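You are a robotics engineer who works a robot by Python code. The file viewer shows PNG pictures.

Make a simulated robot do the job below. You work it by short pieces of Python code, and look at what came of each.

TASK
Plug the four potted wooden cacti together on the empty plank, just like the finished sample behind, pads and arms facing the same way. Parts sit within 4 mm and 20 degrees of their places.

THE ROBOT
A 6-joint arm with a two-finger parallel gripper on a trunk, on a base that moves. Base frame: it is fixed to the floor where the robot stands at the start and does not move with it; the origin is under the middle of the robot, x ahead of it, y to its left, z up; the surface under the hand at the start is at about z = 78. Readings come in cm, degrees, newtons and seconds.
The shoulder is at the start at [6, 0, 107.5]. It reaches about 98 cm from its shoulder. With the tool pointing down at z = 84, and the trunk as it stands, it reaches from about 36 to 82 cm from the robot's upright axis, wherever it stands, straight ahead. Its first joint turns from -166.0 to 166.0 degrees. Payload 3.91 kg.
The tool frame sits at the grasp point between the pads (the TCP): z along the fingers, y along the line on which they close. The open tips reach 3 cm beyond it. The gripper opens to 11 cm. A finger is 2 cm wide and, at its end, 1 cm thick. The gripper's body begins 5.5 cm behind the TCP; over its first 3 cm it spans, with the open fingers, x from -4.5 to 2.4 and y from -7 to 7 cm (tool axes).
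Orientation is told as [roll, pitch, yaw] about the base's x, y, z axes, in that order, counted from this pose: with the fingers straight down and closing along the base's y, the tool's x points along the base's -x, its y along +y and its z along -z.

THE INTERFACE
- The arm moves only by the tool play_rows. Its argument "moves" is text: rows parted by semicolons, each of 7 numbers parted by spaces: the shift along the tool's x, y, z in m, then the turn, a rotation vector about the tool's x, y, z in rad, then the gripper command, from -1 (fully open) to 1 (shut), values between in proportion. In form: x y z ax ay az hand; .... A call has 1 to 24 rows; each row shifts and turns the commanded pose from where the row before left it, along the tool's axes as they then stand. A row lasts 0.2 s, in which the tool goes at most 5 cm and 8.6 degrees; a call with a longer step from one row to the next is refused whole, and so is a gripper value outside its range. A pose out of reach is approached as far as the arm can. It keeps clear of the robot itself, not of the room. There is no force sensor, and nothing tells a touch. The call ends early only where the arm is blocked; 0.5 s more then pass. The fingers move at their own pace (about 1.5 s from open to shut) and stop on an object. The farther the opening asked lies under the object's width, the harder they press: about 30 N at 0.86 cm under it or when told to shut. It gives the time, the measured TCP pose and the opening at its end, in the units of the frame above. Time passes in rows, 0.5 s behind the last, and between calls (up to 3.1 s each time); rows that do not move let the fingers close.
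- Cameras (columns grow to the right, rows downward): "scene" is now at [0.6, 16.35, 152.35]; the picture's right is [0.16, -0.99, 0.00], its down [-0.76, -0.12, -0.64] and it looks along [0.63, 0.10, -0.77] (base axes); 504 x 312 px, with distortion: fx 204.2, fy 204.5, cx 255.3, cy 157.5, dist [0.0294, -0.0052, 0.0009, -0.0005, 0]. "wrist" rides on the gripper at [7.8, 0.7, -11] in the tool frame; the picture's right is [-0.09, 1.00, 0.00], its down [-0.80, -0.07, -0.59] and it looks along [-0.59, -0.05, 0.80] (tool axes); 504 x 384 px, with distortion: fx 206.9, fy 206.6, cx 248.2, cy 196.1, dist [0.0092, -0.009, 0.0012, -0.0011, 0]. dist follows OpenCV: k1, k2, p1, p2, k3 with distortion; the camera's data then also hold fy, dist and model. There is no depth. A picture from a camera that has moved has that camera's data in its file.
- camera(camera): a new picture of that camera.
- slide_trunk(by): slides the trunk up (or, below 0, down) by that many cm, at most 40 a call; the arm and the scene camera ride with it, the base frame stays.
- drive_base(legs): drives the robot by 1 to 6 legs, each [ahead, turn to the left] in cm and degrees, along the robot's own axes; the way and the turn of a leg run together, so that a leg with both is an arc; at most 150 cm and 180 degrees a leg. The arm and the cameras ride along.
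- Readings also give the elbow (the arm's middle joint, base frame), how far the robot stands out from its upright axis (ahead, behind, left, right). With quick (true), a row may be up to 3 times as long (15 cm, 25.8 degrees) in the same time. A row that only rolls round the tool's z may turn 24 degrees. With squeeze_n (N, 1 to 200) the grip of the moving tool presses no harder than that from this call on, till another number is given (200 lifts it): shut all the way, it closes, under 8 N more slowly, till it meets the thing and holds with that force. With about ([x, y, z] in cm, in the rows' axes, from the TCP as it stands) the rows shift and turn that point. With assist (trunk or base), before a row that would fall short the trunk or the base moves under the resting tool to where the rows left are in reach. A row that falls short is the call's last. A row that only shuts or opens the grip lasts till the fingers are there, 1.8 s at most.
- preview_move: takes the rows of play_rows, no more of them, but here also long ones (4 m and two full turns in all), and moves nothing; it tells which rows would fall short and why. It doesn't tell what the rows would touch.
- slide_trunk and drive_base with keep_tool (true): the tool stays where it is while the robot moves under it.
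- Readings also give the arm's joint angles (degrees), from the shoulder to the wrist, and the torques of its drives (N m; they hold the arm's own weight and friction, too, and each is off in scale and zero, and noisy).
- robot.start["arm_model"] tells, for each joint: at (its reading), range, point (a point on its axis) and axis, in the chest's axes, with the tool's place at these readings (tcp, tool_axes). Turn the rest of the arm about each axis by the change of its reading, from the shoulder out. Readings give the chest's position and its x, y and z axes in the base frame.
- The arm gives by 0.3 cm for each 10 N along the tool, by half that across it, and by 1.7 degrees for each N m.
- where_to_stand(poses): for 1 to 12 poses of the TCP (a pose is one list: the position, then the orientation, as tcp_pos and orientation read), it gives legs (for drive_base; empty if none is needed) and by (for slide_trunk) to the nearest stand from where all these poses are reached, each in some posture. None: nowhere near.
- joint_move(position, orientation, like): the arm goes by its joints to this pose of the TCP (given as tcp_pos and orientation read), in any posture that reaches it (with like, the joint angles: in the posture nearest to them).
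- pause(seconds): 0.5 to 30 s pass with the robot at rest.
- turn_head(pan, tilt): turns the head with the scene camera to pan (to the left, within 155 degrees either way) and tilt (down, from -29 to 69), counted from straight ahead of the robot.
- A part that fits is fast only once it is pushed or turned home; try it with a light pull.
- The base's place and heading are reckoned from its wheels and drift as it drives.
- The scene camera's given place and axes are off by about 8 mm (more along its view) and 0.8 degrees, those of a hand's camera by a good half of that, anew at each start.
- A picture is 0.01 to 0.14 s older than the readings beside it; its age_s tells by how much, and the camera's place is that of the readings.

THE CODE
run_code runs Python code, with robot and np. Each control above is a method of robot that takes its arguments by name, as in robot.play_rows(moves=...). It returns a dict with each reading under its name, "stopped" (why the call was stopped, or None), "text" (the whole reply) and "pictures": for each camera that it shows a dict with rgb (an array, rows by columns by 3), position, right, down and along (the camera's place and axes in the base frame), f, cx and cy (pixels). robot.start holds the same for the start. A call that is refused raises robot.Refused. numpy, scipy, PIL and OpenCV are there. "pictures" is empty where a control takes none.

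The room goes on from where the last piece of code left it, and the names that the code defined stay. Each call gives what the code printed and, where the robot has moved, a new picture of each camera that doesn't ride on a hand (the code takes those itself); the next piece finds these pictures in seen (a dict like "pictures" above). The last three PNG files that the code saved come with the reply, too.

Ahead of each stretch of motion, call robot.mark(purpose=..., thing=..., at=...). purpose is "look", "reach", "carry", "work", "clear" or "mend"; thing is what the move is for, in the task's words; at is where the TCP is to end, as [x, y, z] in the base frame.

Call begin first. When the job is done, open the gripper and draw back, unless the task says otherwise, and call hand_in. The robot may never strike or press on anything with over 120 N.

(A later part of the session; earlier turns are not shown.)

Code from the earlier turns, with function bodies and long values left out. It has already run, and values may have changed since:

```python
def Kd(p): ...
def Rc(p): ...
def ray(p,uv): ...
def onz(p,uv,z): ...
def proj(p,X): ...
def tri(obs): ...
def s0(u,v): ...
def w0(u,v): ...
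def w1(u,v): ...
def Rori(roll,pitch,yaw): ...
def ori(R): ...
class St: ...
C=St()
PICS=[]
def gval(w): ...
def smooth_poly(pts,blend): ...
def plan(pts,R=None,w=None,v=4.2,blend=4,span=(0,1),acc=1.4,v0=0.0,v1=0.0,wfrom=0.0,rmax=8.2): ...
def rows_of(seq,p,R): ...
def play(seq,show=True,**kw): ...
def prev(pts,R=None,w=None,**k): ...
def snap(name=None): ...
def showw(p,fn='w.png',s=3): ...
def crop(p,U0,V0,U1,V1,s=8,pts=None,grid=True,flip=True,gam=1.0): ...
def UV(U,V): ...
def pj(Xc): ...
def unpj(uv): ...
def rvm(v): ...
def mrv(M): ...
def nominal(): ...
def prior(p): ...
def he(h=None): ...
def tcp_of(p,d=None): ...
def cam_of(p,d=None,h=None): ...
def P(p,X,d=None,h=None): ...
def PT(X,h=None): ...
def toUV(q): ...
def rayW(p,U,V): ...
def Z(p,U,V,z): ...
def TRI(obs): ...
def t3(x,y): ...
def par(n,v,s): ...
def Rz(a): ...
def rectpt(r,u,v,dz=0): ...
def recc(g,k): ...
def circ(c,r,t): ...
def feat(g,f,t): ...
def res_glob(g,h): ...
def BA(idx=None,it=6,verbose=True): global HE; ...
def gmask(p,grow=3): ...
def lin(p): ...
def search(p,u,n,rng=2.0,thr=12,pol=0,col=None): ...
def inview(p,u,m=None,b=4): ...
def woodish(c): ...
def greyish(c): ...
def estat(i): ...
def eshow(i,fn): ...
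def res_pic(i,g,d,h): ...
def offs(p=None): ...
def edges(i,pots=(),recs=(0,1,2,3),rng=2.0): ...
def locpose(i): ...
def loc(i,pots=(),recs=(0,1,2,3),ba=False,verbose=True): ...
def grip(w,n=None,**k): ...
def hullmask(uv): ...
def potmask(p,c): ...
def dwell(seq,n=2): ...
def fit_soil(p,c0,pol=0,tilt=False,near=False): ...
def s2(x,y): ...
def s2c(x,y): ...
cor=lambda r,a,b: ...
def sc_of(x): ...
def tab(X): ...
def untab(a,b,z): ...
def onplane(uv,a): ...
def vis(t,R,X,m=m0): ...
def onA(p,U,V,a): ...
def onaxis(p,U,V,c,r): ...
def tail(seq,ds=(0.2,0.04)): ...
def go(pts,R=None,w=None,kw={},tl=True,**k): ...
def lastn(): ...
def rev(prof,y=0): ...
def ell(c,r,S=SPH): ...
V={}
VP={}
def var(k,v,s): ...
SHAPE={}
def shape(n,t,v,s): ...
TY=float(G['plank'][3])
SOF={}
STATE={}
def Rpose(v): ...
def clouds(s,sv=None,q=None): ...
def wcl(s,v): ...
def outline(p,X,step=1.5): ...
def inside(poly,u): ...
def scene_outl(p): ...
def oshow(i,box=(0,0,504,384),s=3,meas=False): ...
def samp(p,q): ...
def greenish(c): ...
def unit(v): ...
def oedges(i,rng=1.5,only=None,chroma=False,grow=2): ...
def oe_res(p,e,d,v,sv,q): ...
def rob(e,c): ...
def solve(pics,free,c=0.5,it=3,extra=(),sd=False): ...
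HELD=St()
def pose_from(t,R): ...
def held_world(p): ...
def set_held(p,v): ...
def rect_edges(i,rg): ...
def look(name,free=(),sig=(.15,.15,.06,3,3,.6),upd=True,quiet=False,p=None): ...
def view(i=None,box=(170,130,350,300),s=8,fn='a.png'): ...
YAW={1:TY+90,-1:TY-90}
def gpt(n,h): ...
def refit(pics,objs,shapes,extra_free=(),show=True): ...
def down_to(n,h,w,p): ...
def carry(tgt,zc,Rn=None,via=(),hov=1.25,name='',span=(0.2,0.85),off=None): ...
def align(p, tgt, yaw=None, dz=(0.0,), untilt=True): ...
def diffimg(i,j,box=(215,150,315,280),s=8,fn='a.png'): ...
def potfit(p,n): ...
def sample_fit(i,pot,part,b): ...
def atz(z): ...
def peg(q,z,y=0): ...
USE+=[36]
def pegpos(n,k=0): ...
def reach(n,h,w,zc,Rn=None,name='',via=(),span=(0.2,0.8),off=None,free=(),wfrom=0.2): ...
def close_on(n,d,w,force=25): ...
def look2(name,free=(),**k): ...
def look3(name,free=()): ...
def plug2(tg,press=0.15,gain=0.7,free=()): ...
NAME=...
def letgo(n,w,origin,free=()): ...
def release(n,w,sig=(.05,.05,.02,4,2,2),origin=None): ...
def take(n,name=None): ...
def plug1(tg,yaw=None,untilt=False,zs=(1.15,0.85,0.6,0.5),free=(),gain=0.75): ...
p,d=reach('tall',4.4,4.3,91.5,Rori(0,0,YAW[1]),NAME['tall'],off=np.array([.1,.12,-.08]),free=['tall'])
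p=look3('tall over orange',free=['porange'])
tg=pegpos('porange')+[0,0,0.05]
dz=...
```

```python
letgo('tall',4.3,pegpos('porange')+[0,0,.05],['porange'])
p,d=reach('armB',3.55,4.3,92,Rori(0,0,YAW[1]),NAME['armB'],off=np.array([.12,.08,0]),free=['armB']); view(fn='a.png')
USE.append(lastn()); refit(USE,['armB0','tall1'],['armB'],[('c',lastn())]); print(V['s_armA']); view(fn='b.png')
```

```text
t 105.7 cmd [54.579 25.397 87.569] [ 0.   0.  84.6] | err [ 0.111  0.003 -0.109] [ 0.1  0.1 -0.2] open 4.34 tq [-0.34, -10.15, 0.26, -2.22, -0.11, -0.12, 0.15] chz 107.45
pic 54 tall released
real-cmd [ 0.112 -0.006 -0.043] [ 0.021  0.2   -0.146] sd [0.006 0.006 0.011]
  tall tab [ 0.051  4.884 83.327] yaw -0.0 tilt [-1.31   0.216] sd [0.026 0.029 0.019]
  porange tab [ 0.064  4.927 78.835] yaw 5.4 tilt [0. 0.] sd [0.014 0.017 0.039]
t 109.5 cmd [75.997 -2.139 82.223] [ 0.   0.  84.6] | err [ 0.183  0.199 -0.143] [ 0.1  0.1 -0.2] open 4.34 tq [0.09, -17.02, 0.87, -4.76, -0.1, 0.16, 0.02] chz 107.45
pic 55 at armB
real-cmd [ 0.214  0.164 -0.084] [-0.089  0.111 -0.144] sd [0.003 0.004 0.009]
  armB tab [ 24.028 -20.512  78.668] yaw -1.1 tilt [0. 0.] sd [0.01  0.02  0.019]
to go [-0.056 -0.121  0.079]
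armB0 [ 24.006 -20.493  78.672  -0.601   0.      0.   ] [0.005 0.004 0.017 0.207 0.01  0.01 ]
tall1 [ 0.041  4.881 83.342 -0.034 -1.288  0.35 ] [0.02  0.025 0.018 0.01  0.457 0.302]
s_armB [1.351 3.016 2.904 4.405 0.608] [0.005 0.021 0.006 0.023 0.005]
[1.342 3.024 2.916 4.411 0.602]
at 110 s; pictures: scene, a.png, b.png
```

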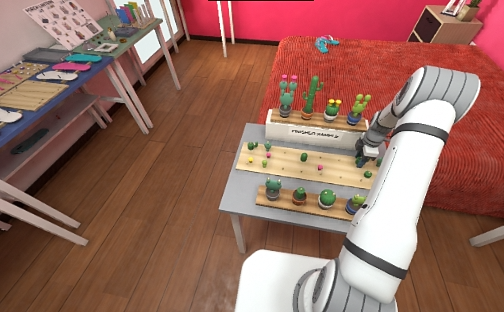

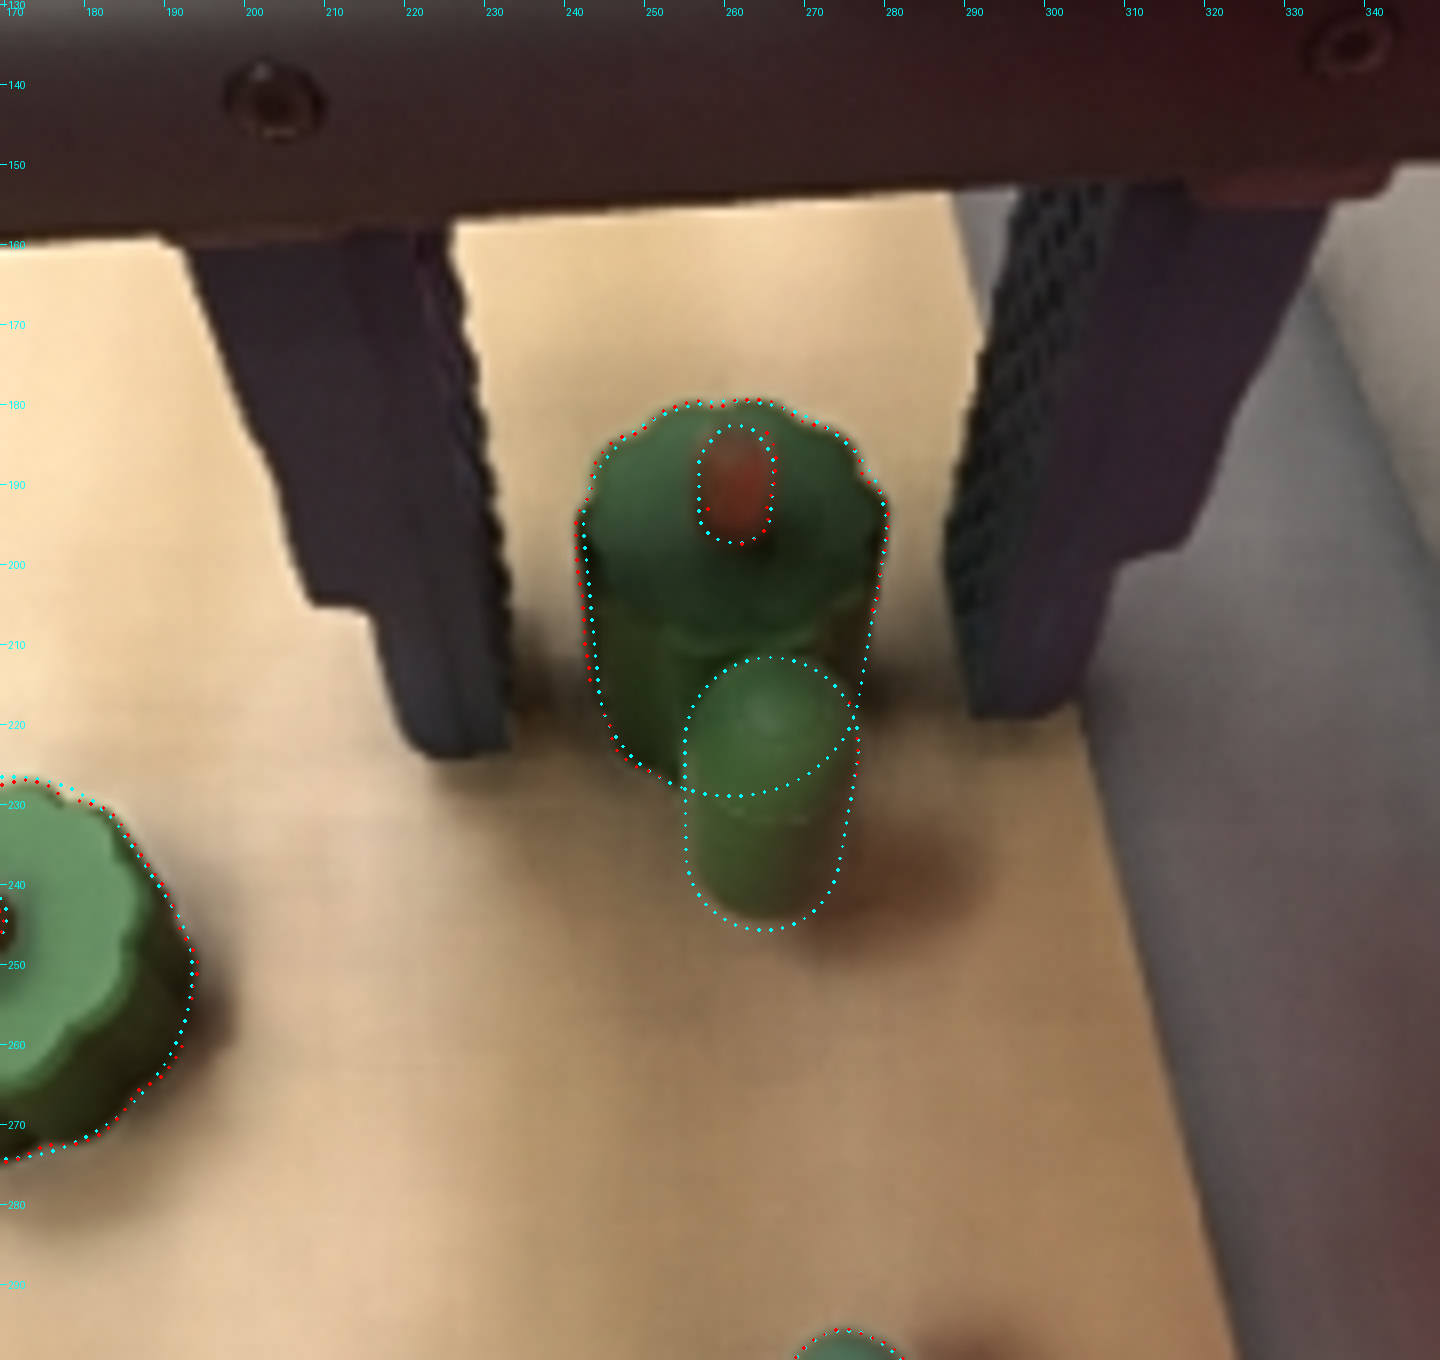

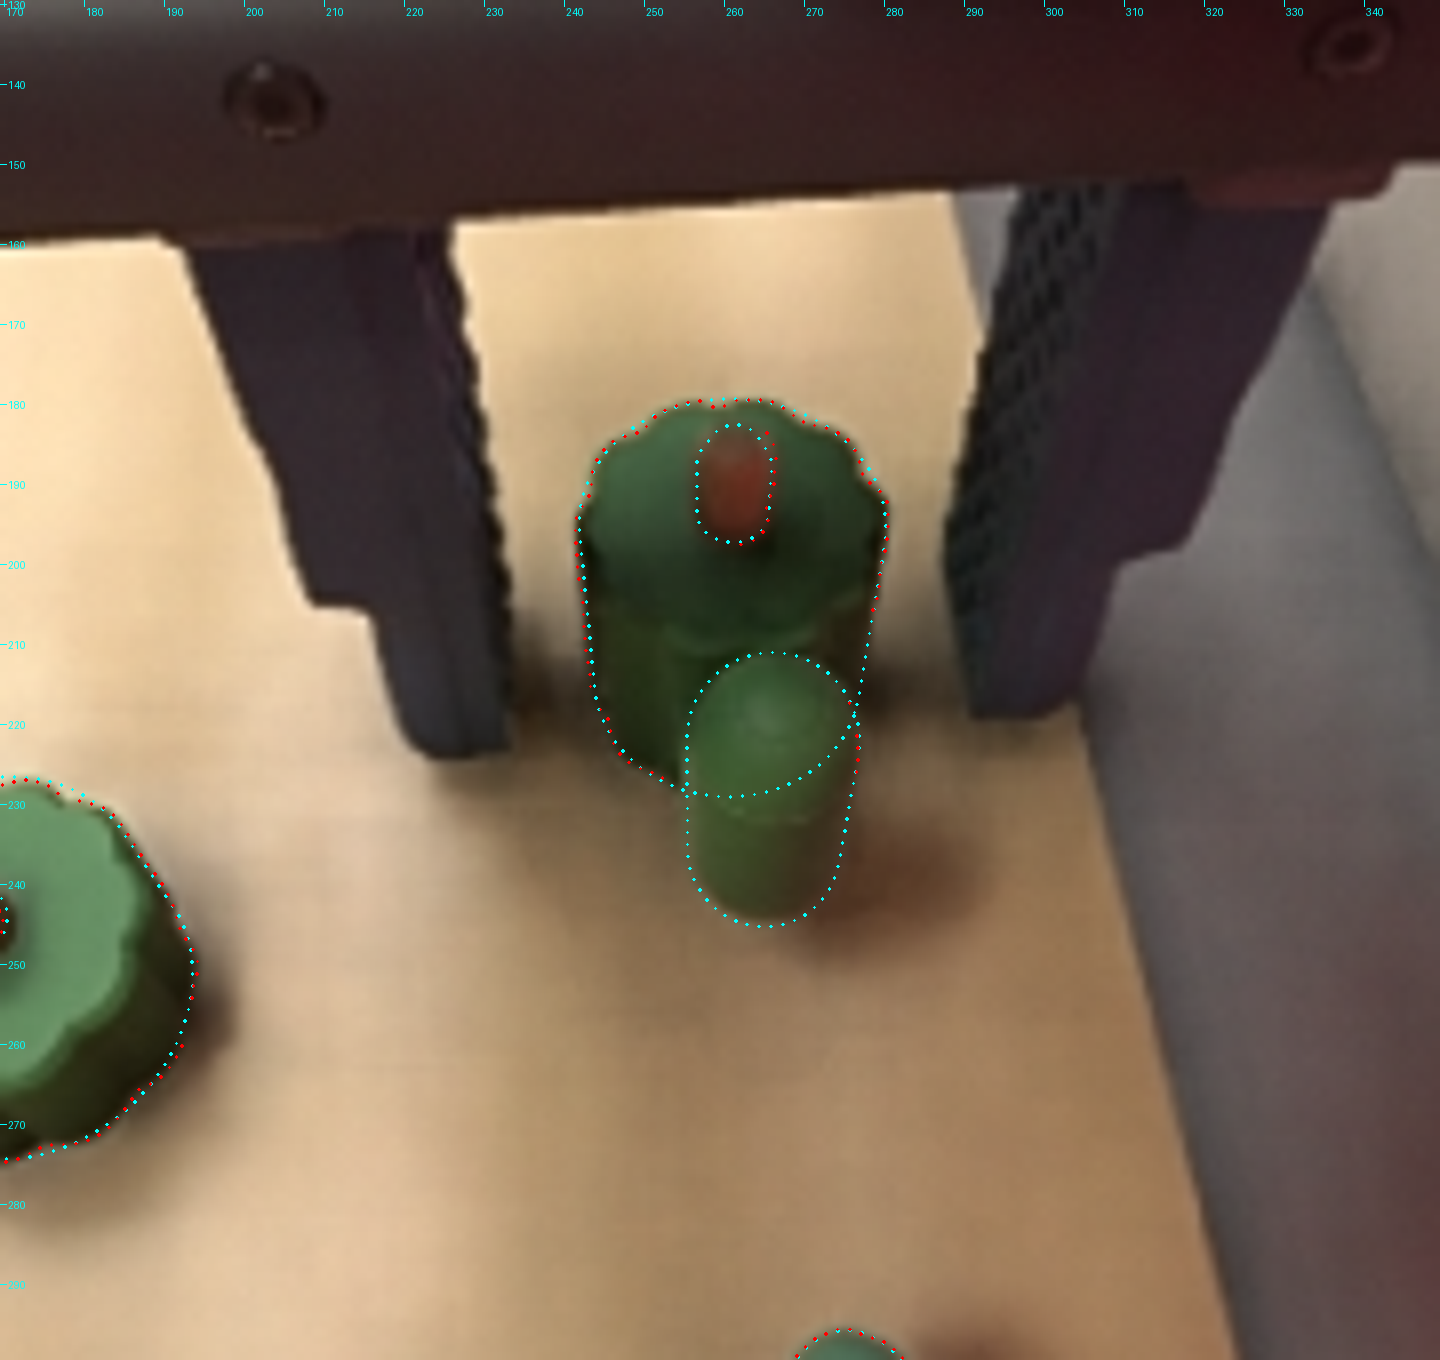

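```python
VP['tall1']=(np.r_[pegpos('porange')+[0,0,.05],TY,0,0],np.array([.05,.05,.02,.01,.3,.3]))
refit([54],['tall1'],[])
p=close_on('armB',d*[.7,.7,0],3.5); view(fn='a.png')
v=held_world(p); turn=max(-179.6,-180-(v[3]-TY)); Rn=Rz(turn)@C.R; print(turn,ori(Rn))
tg=pegpos('tall'); e=tg+[0,0,1.45]-Rn@HELD.t-np.array([.1,.05,-.05])
robot.mark(purpose='carry',thing=NAME['armB'],at=list(e-[0,0,1.45]))
p0=C.p.copy(); first=[(p0+[0,0,0.4],C.R,C.g),(p0+[0,0,1.4],C.R,C.g)]; C.p=p0+[0,0,1.4]
s=plan([np.r_[p0[:2],93],untab(10,-6,96),np.r_[e[:2],e[2]+3]],Rn,blend=[5,8],v0=1.3,rmax=8.3,acc=3); C.p=p0; print(len(s))
print(robot.preview_move(moves='; '.join(rows_of((first+s)[-24:],C.p,C.R)))['text'])
SEQ=first+s
```

```text
tall1 [ 0.055  4.937 83.334  0.    -0.237  0.083] [0.018 0.023 0.019 0.01  0.263 0.237]
t 110.9 cmd [75.957 -2.224 82.223] [ 0.   0.  84.6] | err [ 0.103  0.144 -0.043] [ 0.1  0.1 -0.2] open 2.71 tq [-0.43, -17.38, 0.26, -4.64, -0.07, 0.03, 0.07] chz 107.45
pic 56 armB gripped
in hand before [-0.049  0.053  3.568]
real-cmd [0.167 0.108 0.016] [-0.107  0.108 -0.15 ] sd [0.003 0.004 0.009]
  held armB tab [ 23.998 -20.486  78.673] yaw -1.1 tilt [-0.656  1.111] | change [-0.008  0.008  0.001 -0.533 -0.657  1.112] sd [0.022 0.024 0.015 0.755 0.7   0.68 ] n 36 mad 0.37
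in hand [-0.056  0.061  3.567]
-178.85942840756124 [  0.      0.    -94.295]
22
every row is in reach
at 111 s; pictures: scene, a.png
```

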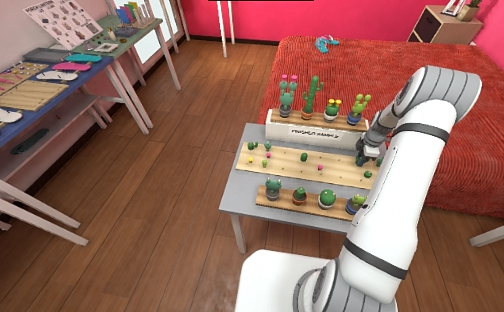

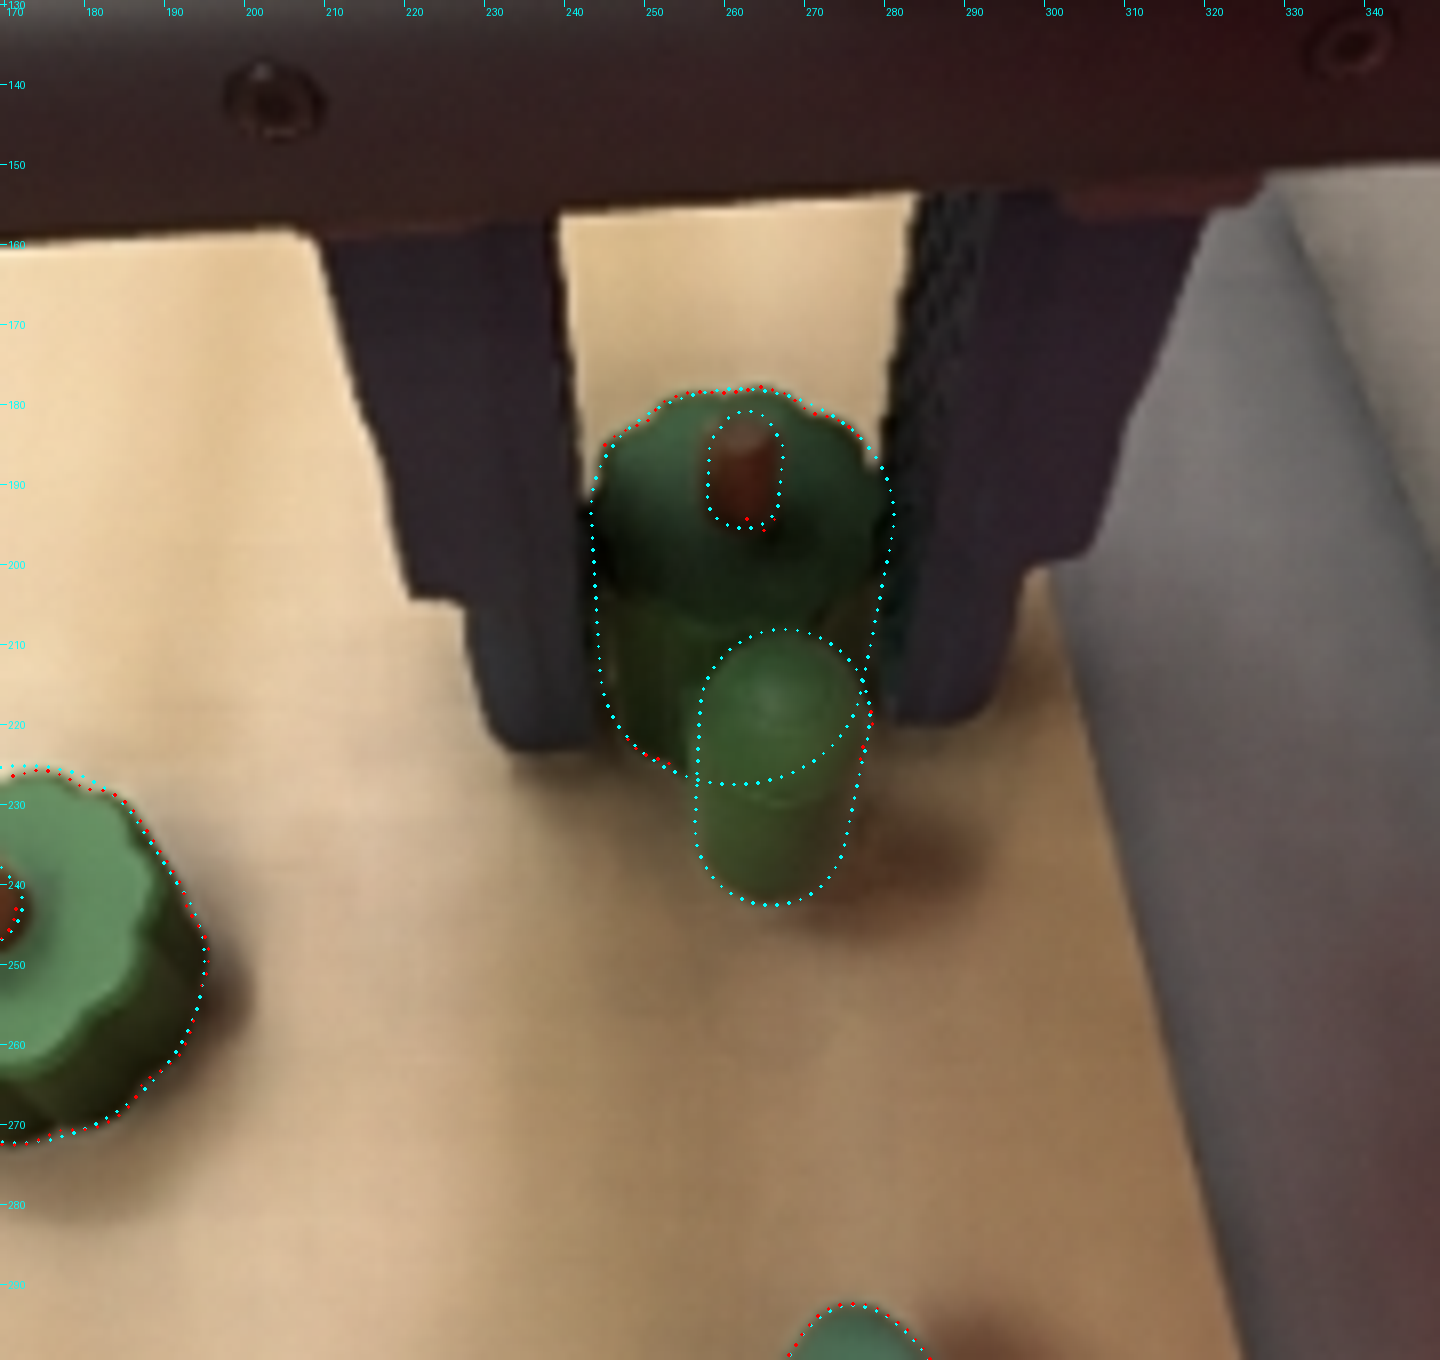

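```python
v=held_world(PICS[56]); v[3:]=[TY-0.7,0,0]; set_held(PICS[56],v)
play(SEQ)
p=look3('armB high',free=['tall']); view(fn='a.png')
e=held_world(p)[:3]-pegpos('tall'); print('hole - peg',e)
```

```text
t 116.2 cmd [54.484 25.544 95.65 ] [  0.    0.  -94.3] | err [-0.064  0.156 -0.04 ] [ 0.1 -0.2  0.2] open 2.71 tq [0.12, -6.88, 0.28, -4.12, 0.0, 0.2, 0.05] chz 107.45
pic 57 armB high
real-cmd [-0.065  0.124 -0.089] [-0.283 -0.224  0.285] sd [0.007 0.009 0.014]
  tall tab [ 0.021  4.928 83.33 ] yaw 0.0 tilt [-0.015 -0.01 ] sd [0.017 0.019 0.02 ]
  held armB tab [-0.077  5.005 91.993] yaw 182.7 tilt [ 2.819 -0.865] | change [ 0.02   0.006 -0.002  1.808  3.211 -0.746] sd [0.035 0.051 0.024 0.312 0.939 0.618] n 21 mad 0.11
hole - peg [-0.109  0.079  4.415]
at 116 s; pictures: scene, a.png
```

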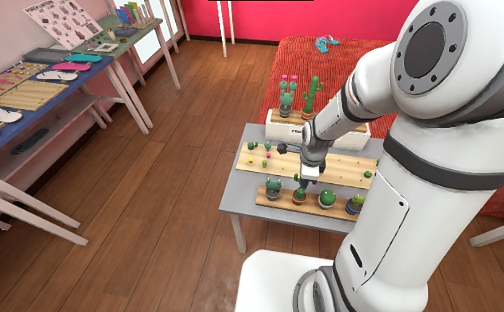

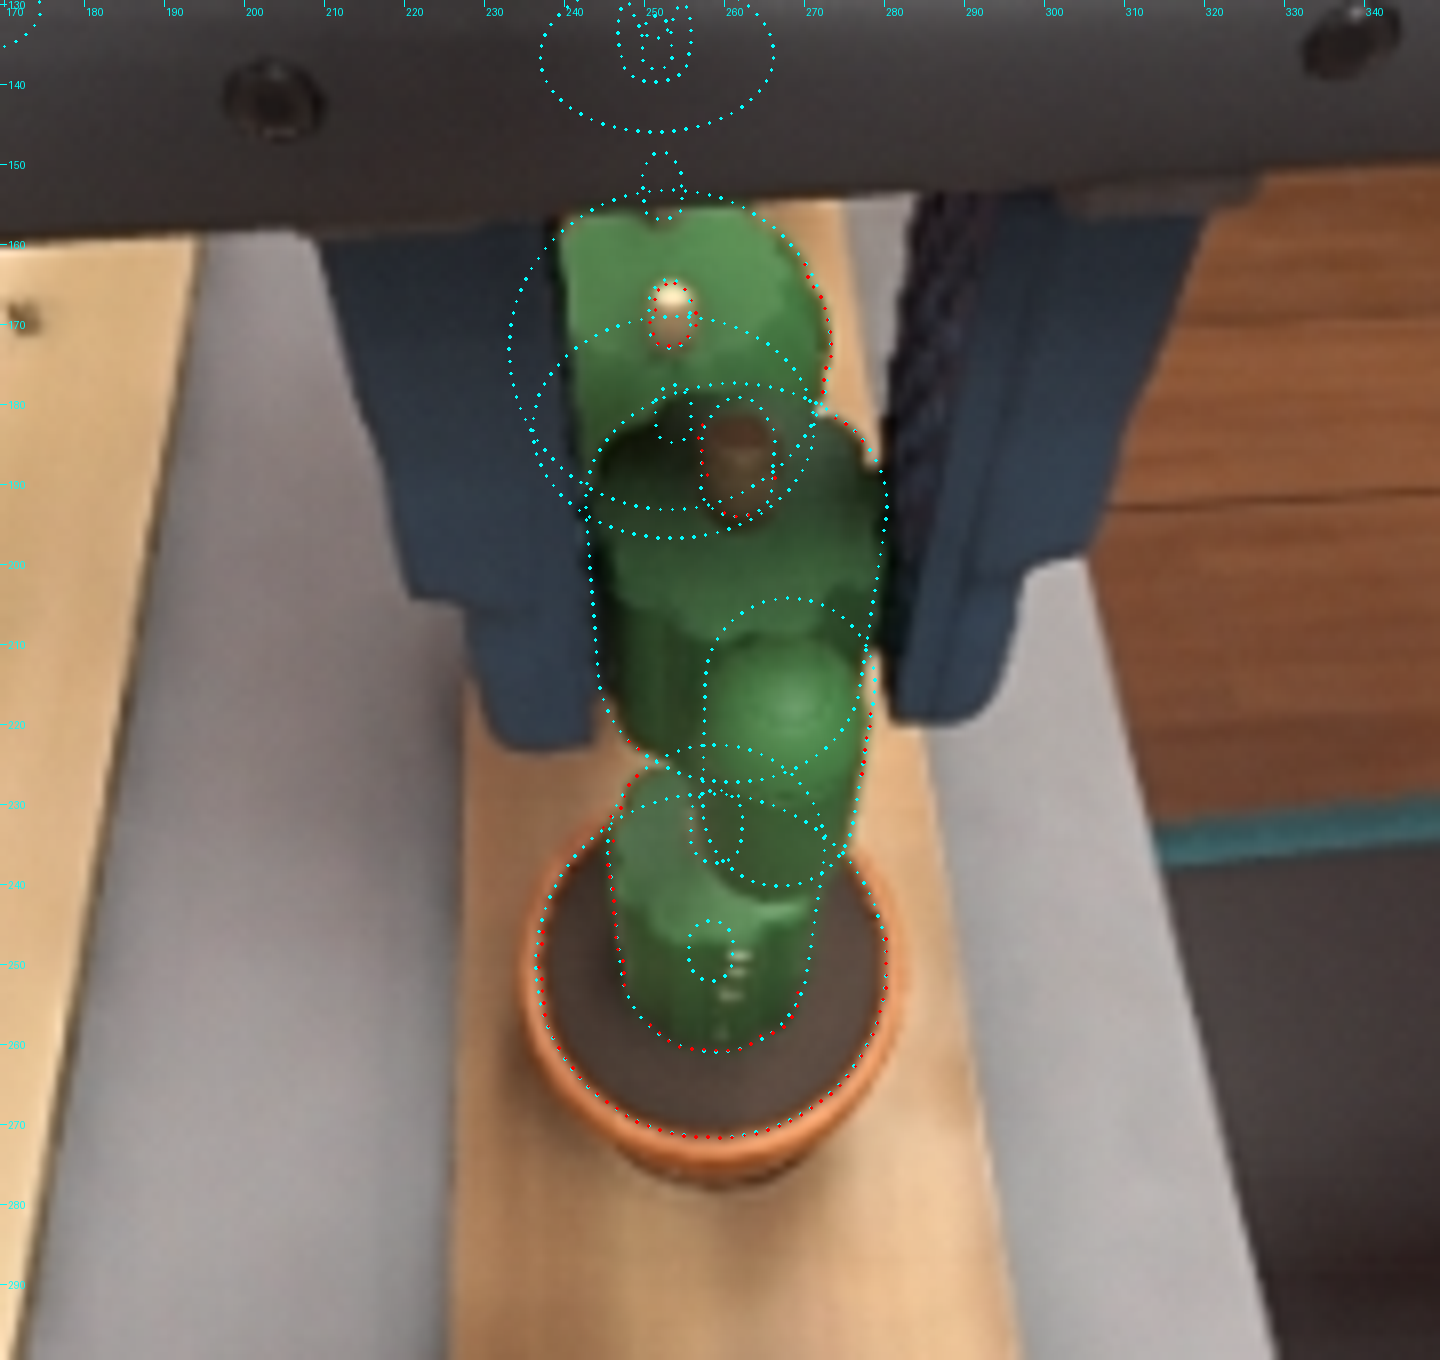

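```python
USE.append(57); refit([54,57],['tall1'],[])
tg=pegpos('tall'); e=held_world(p)[:3]-tg
go([C.p-[0.6*e[0],0.6*e[1],e[2]-1.35]],acc=1.0)
p=look3('armB hover'); print('hole - peg',held_world(p)[:3]-tg)
e,dz=plug1(tg)
if dz<0.15: e,dz=plug2(tg)
view()
```

```text
tall1 [ 0.032  4.922 83.327  0.    -0.135  0.161] [0.014 0.014 0.016 0.01  0.258 0.21 ]
t 117.8 cmd [54.564 25.497 92.582] [  0.    0.  -94.3] | err [ 0.076  0.253 -0.142] [ 0.1 -0.2  0.3] open 2.71 tq [0.24, -8.07, 0.55, -3.38, -0.04, -0.06, 0.08] chz 107.45
pic 58 armB hover
real-cmd [-0.058  0.16  -0.153] [-0.246 -0.192  0.38 ] sd [0.005 0.005 0.013]
  held armB tab [-0.065  5.076 88.854] yaw 183.2 tilt [4.128 0.395] | change [-0.046  0.083 -0.009  2.19   4.484  0.482] sd [0.033 0.043 0.024 0.306 0.854 0.622] n 30 mad 0.20
hole - peg [-0.048  0.069  1.286]
t 118.9 cmd [54.6   25.445 91.796] [  0.    0.  -94.3] | err [ 0.02   0.045 -0.326] [ 0.1 -0.2  0.3] open 2.71 tq [-0.37, -8.47, 0.18, -3.5, -0.18, 0.08, 0.18] chz 107.45
pic 59 armB entered
real-cmd [-0.077 -0.011 -0.282] [-0.247 -0.178  0.393] sd [0.004 0.005 0.012]
  held armB tab [ 0.003  4.858 87.94 ] yaw 181.2 tilt [ 4.151 -0.156] | change [-0.016  0.083 -0.008  0.167  4.508 -0.082] sd [0.04  0.041 0.024 2.989 0.804 0.717] n 31 mad 0.26
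hole - peg [-0.032 -0.154  0.371] z held back by -0.13
t 119.7 cmd [54.622 25.553 91.276] [  0.    0.  -94.3] | err [ 0.058  0.067 -0.126] [ 0.1 -0.2  0.3] open 2.71 tq [0.46, -8.13, 0.5, -3.59, -0.01, 0.03, 0.16] chz 107.45
pic 60 armB home
real-cmd [ 0.008  0.054 -0.041] [-0.264 -0.18   0.402] sd [0.004 0.005 0.012]
  held armB tab [ 0.069  5.062 87.66 ] yaw 181.0 tilt [4.576 0.184] | change [-0.038  0.108 -0.009  0.052  4.95   0.259] sd [0.038 0.038 0.024 2.989 0.747 0.674] n 34 mad 0.18
hole - peg [0.076 0.018 0.092] z held back by 0.24
at 120 s; pictures: scene, a.png
```

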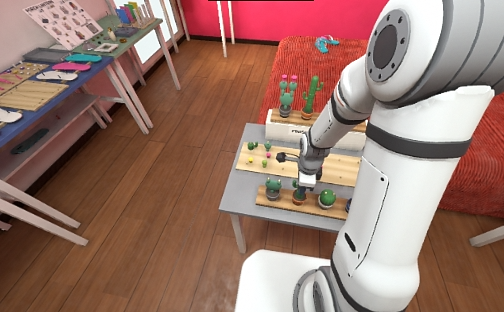

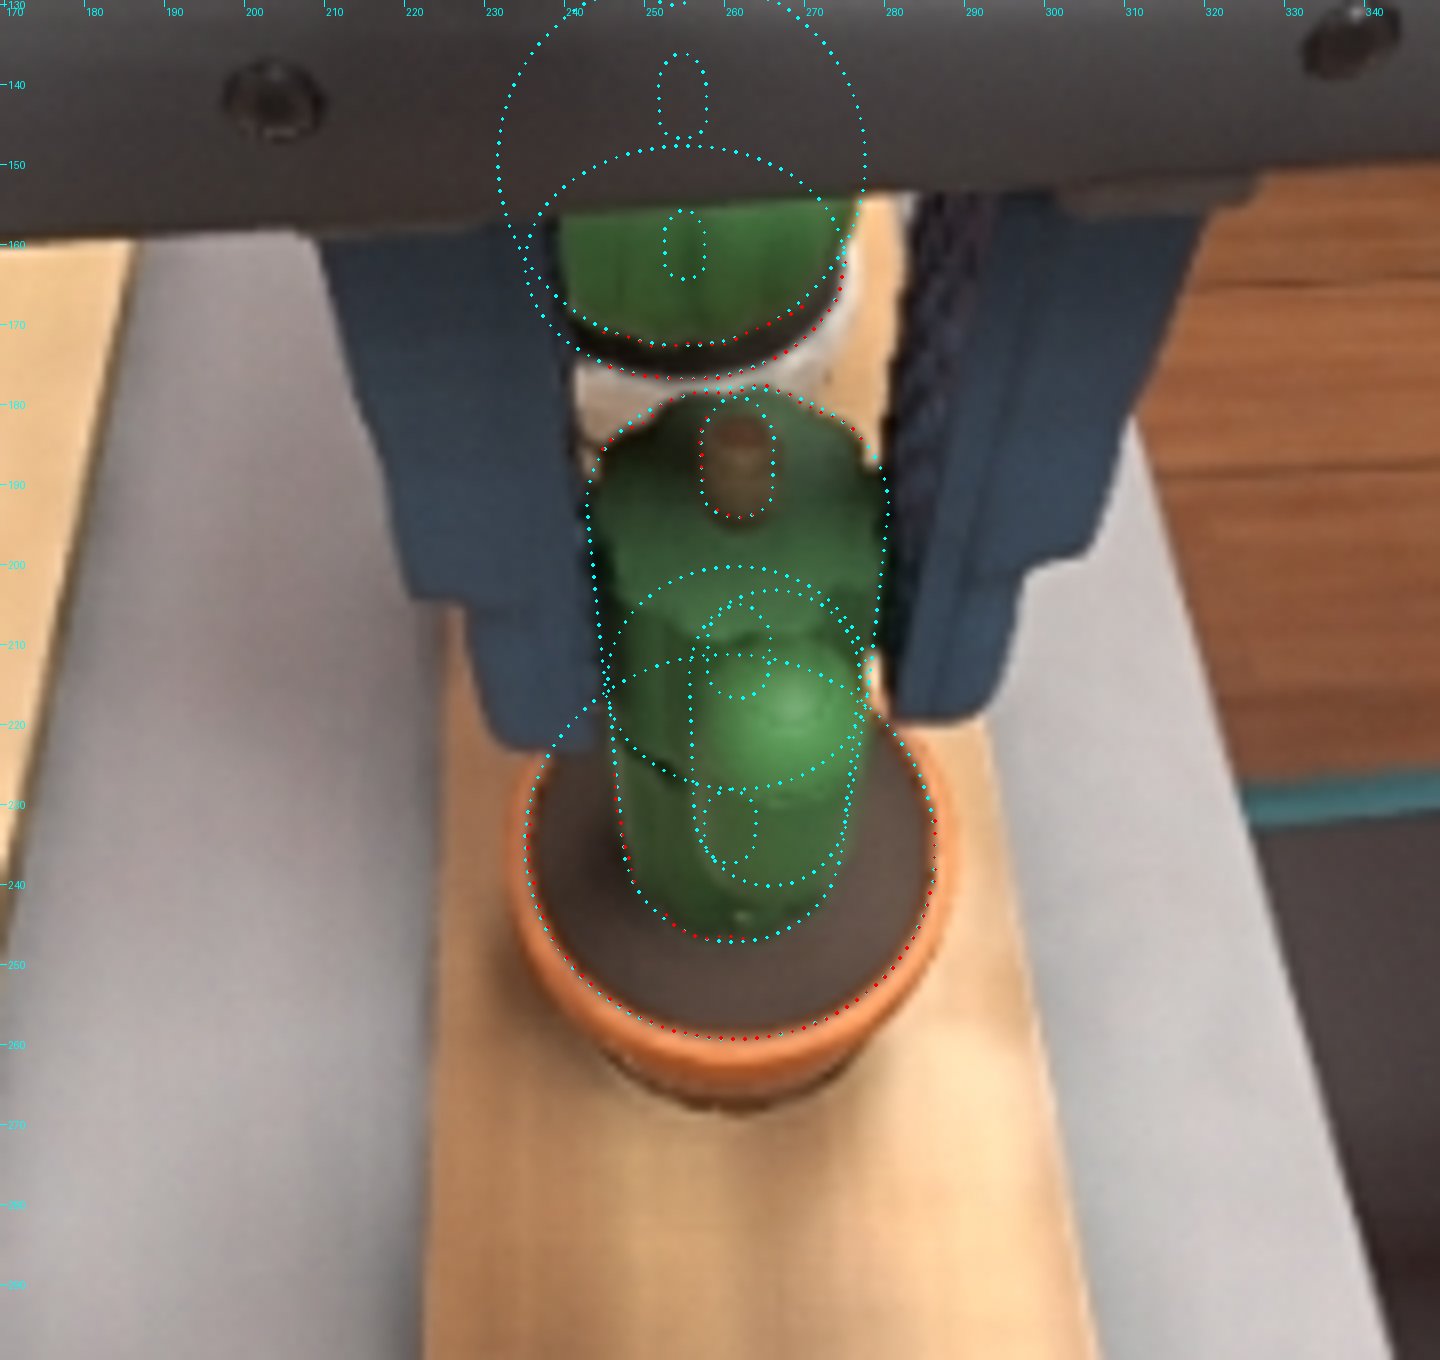

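```python
def release(n,w,sig=None,origin=None):
    v=held_world(PICS[-1]); grip(w); HELD.n=None
    if origin is not None: v[:3]=origin; v[4:]=0
    t=SHAPE[SOF[n]]
    sig=sig or {'seg':(.06,.06,.04,.01,.3,.3),'top':(.06,.06,.04,.01,.3,.3),'arm':(.06,.06,.04,3,.3,.3),'flo':(.06,.06,.04,.01,2,2)}.get(t,(.06,.06,.04,4,2,2))
    var(n+'1',v,sig); STATE[n]=n+'1'
p=letgo('armB',4.3,pegpos('tall')+[0,0,.03],['porange','tall']); 
diffimg(60,61,(220,165,305,275),9); view(fn='b.png')
```

```text
t 120.6 cmd [54.622 25.553 91.276] [  0.    0.  -94.3] | err [ 0.068  0.077 -0.136] [ 0.1 -0.2  0.3] open 4.31 tq [-0.43, -8.74, 0.74, -2.91, 0.03, 0.03, 0.05] chz 107.45
pic 61 armB released
real-cmd [ 0.006  0.059 -0.048] [-0.274 -0.192  0.398] sd [0.005 0.005 0.011]
  armB tab [ 0.026  4.91  87.606] yaw 181.3 tilt [0.225 0.084] sd [0.016 0.031 0.034]
  porange tab [ 0.038  4.918 78.826] yaw 5.4 tilt [0. 0.] sd [0.013 0.016 0.038]
  tall tab [ 0.033  4.918 83.331] yaw 0.0 tilt [0.002 0.041] sd [0.015 0.019 0.02 ]
at 121 s; pictures: scene, a.png, b.png
```

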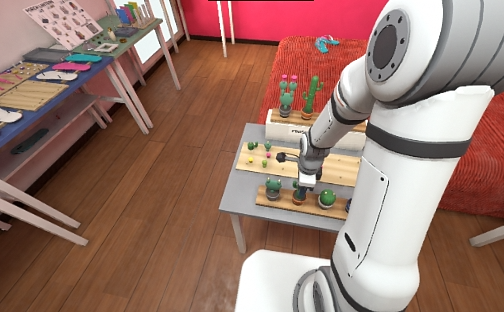

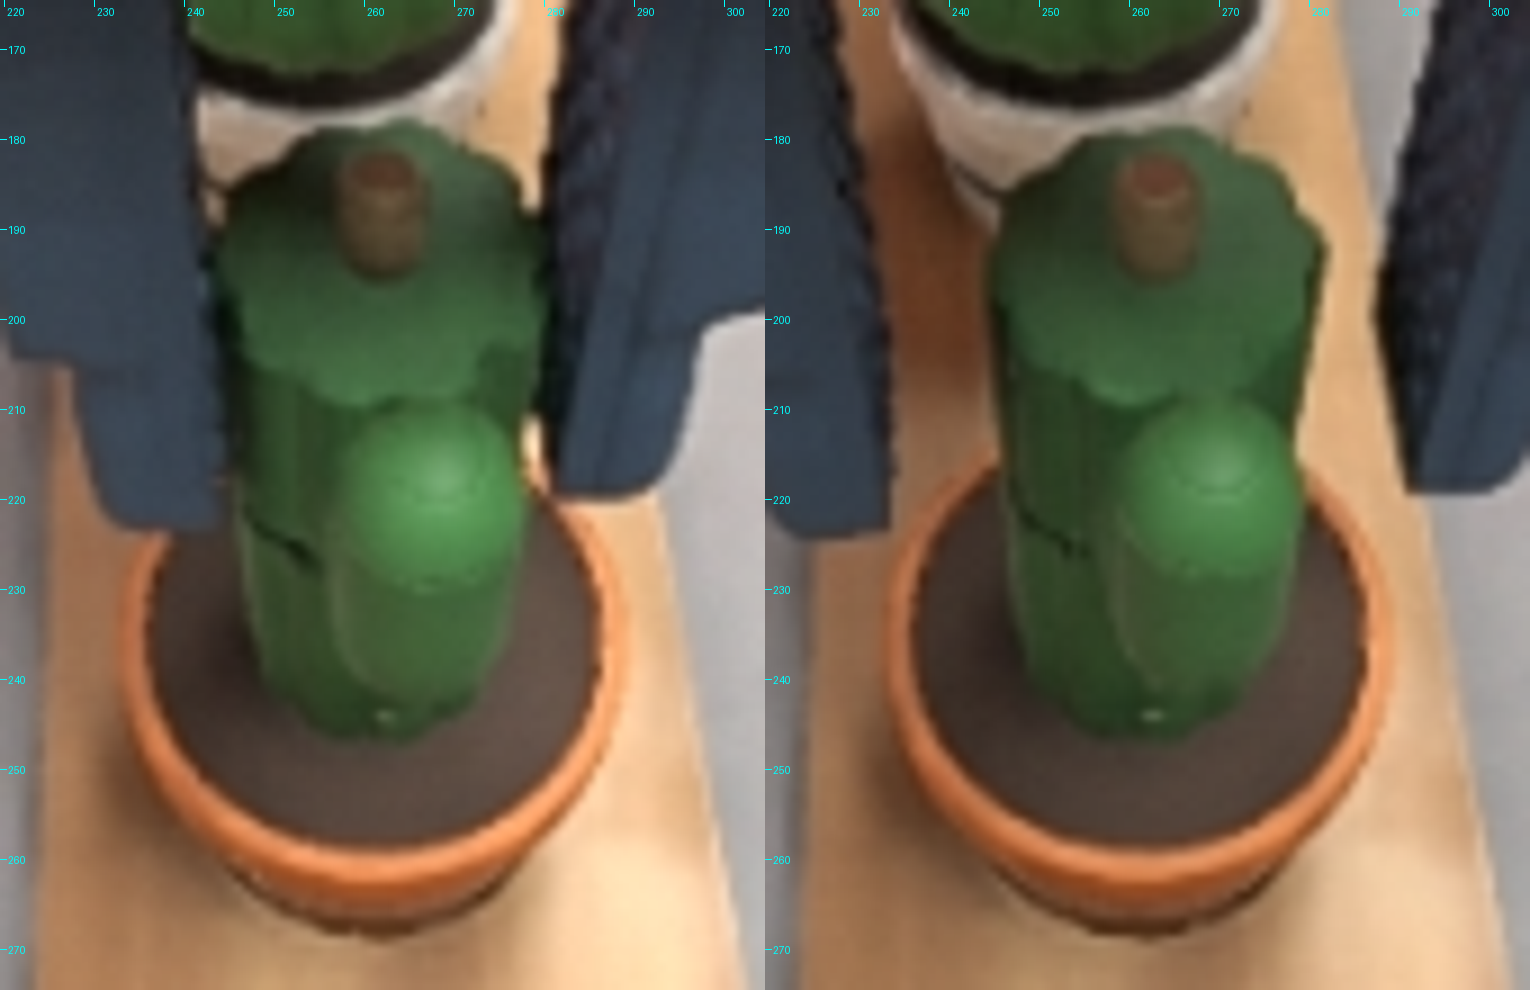

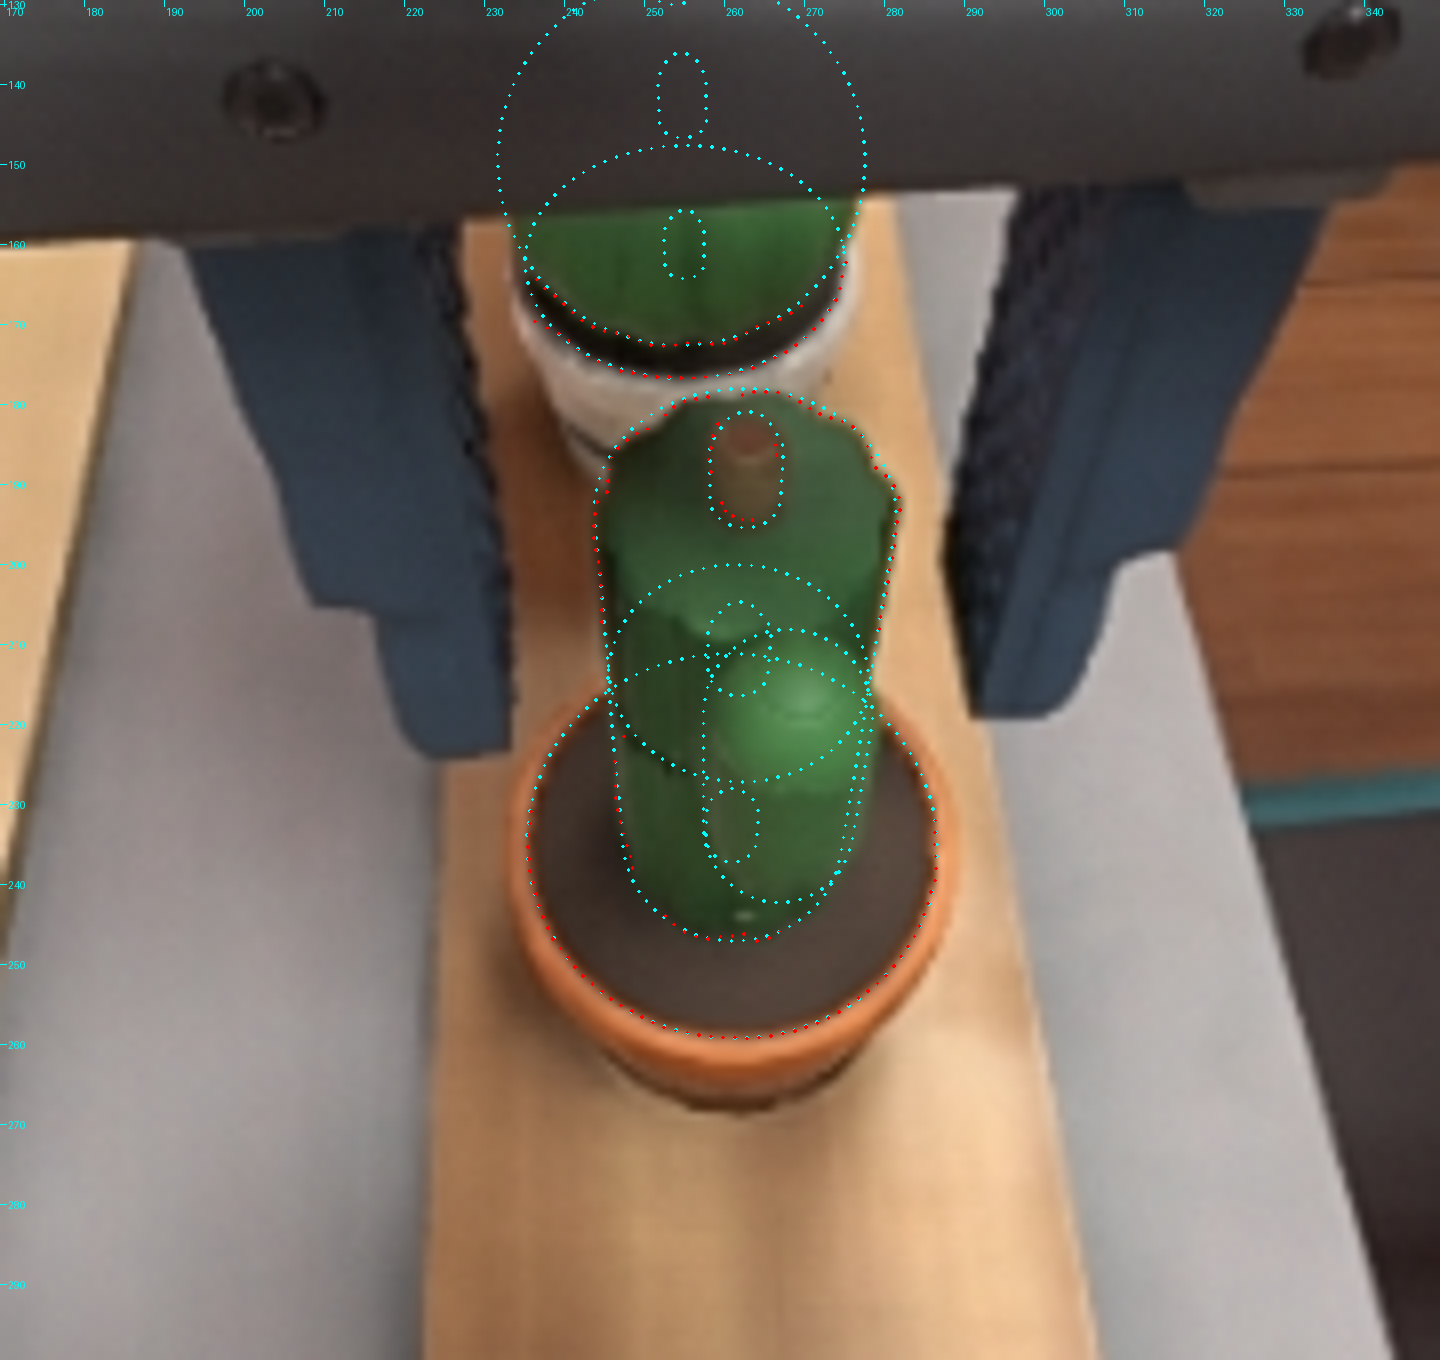

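```python
p,d=reach('limeC',3.5,3.0,95.5,Rori(0,0,YAW[-1]),NAME['limeC'],off=np.array([.05,.1,-.05]),free=['limeC']); view(fn='a.png'); showw(p)
```

```text
t 124.5 cmd [65.706 -9.441 82.207] [  0.    0.  -95.4] | err [ 0.364  0.071 -0.077] [ 0.1 -0.1  0. ] open 3.0 tq [0.36, -16.01, 0.47, -3.89, -0.01, -0.01, 0.06] chz 107.45
pic 62 at limeC
real-cmd [ 0.232  0.021 -0.081] [-0.356 -0.176 -0.011] sd [0.004 0.004 0.005]
  limeC tab [ 14.475 -28.68   78.658] yaw -0.7 tilt [0. 0.] sd [0.008 0.017 0.019]
to go [-0.196  0.11   0.033]
at 125 s; pictures: scene, a.png, w.png
```

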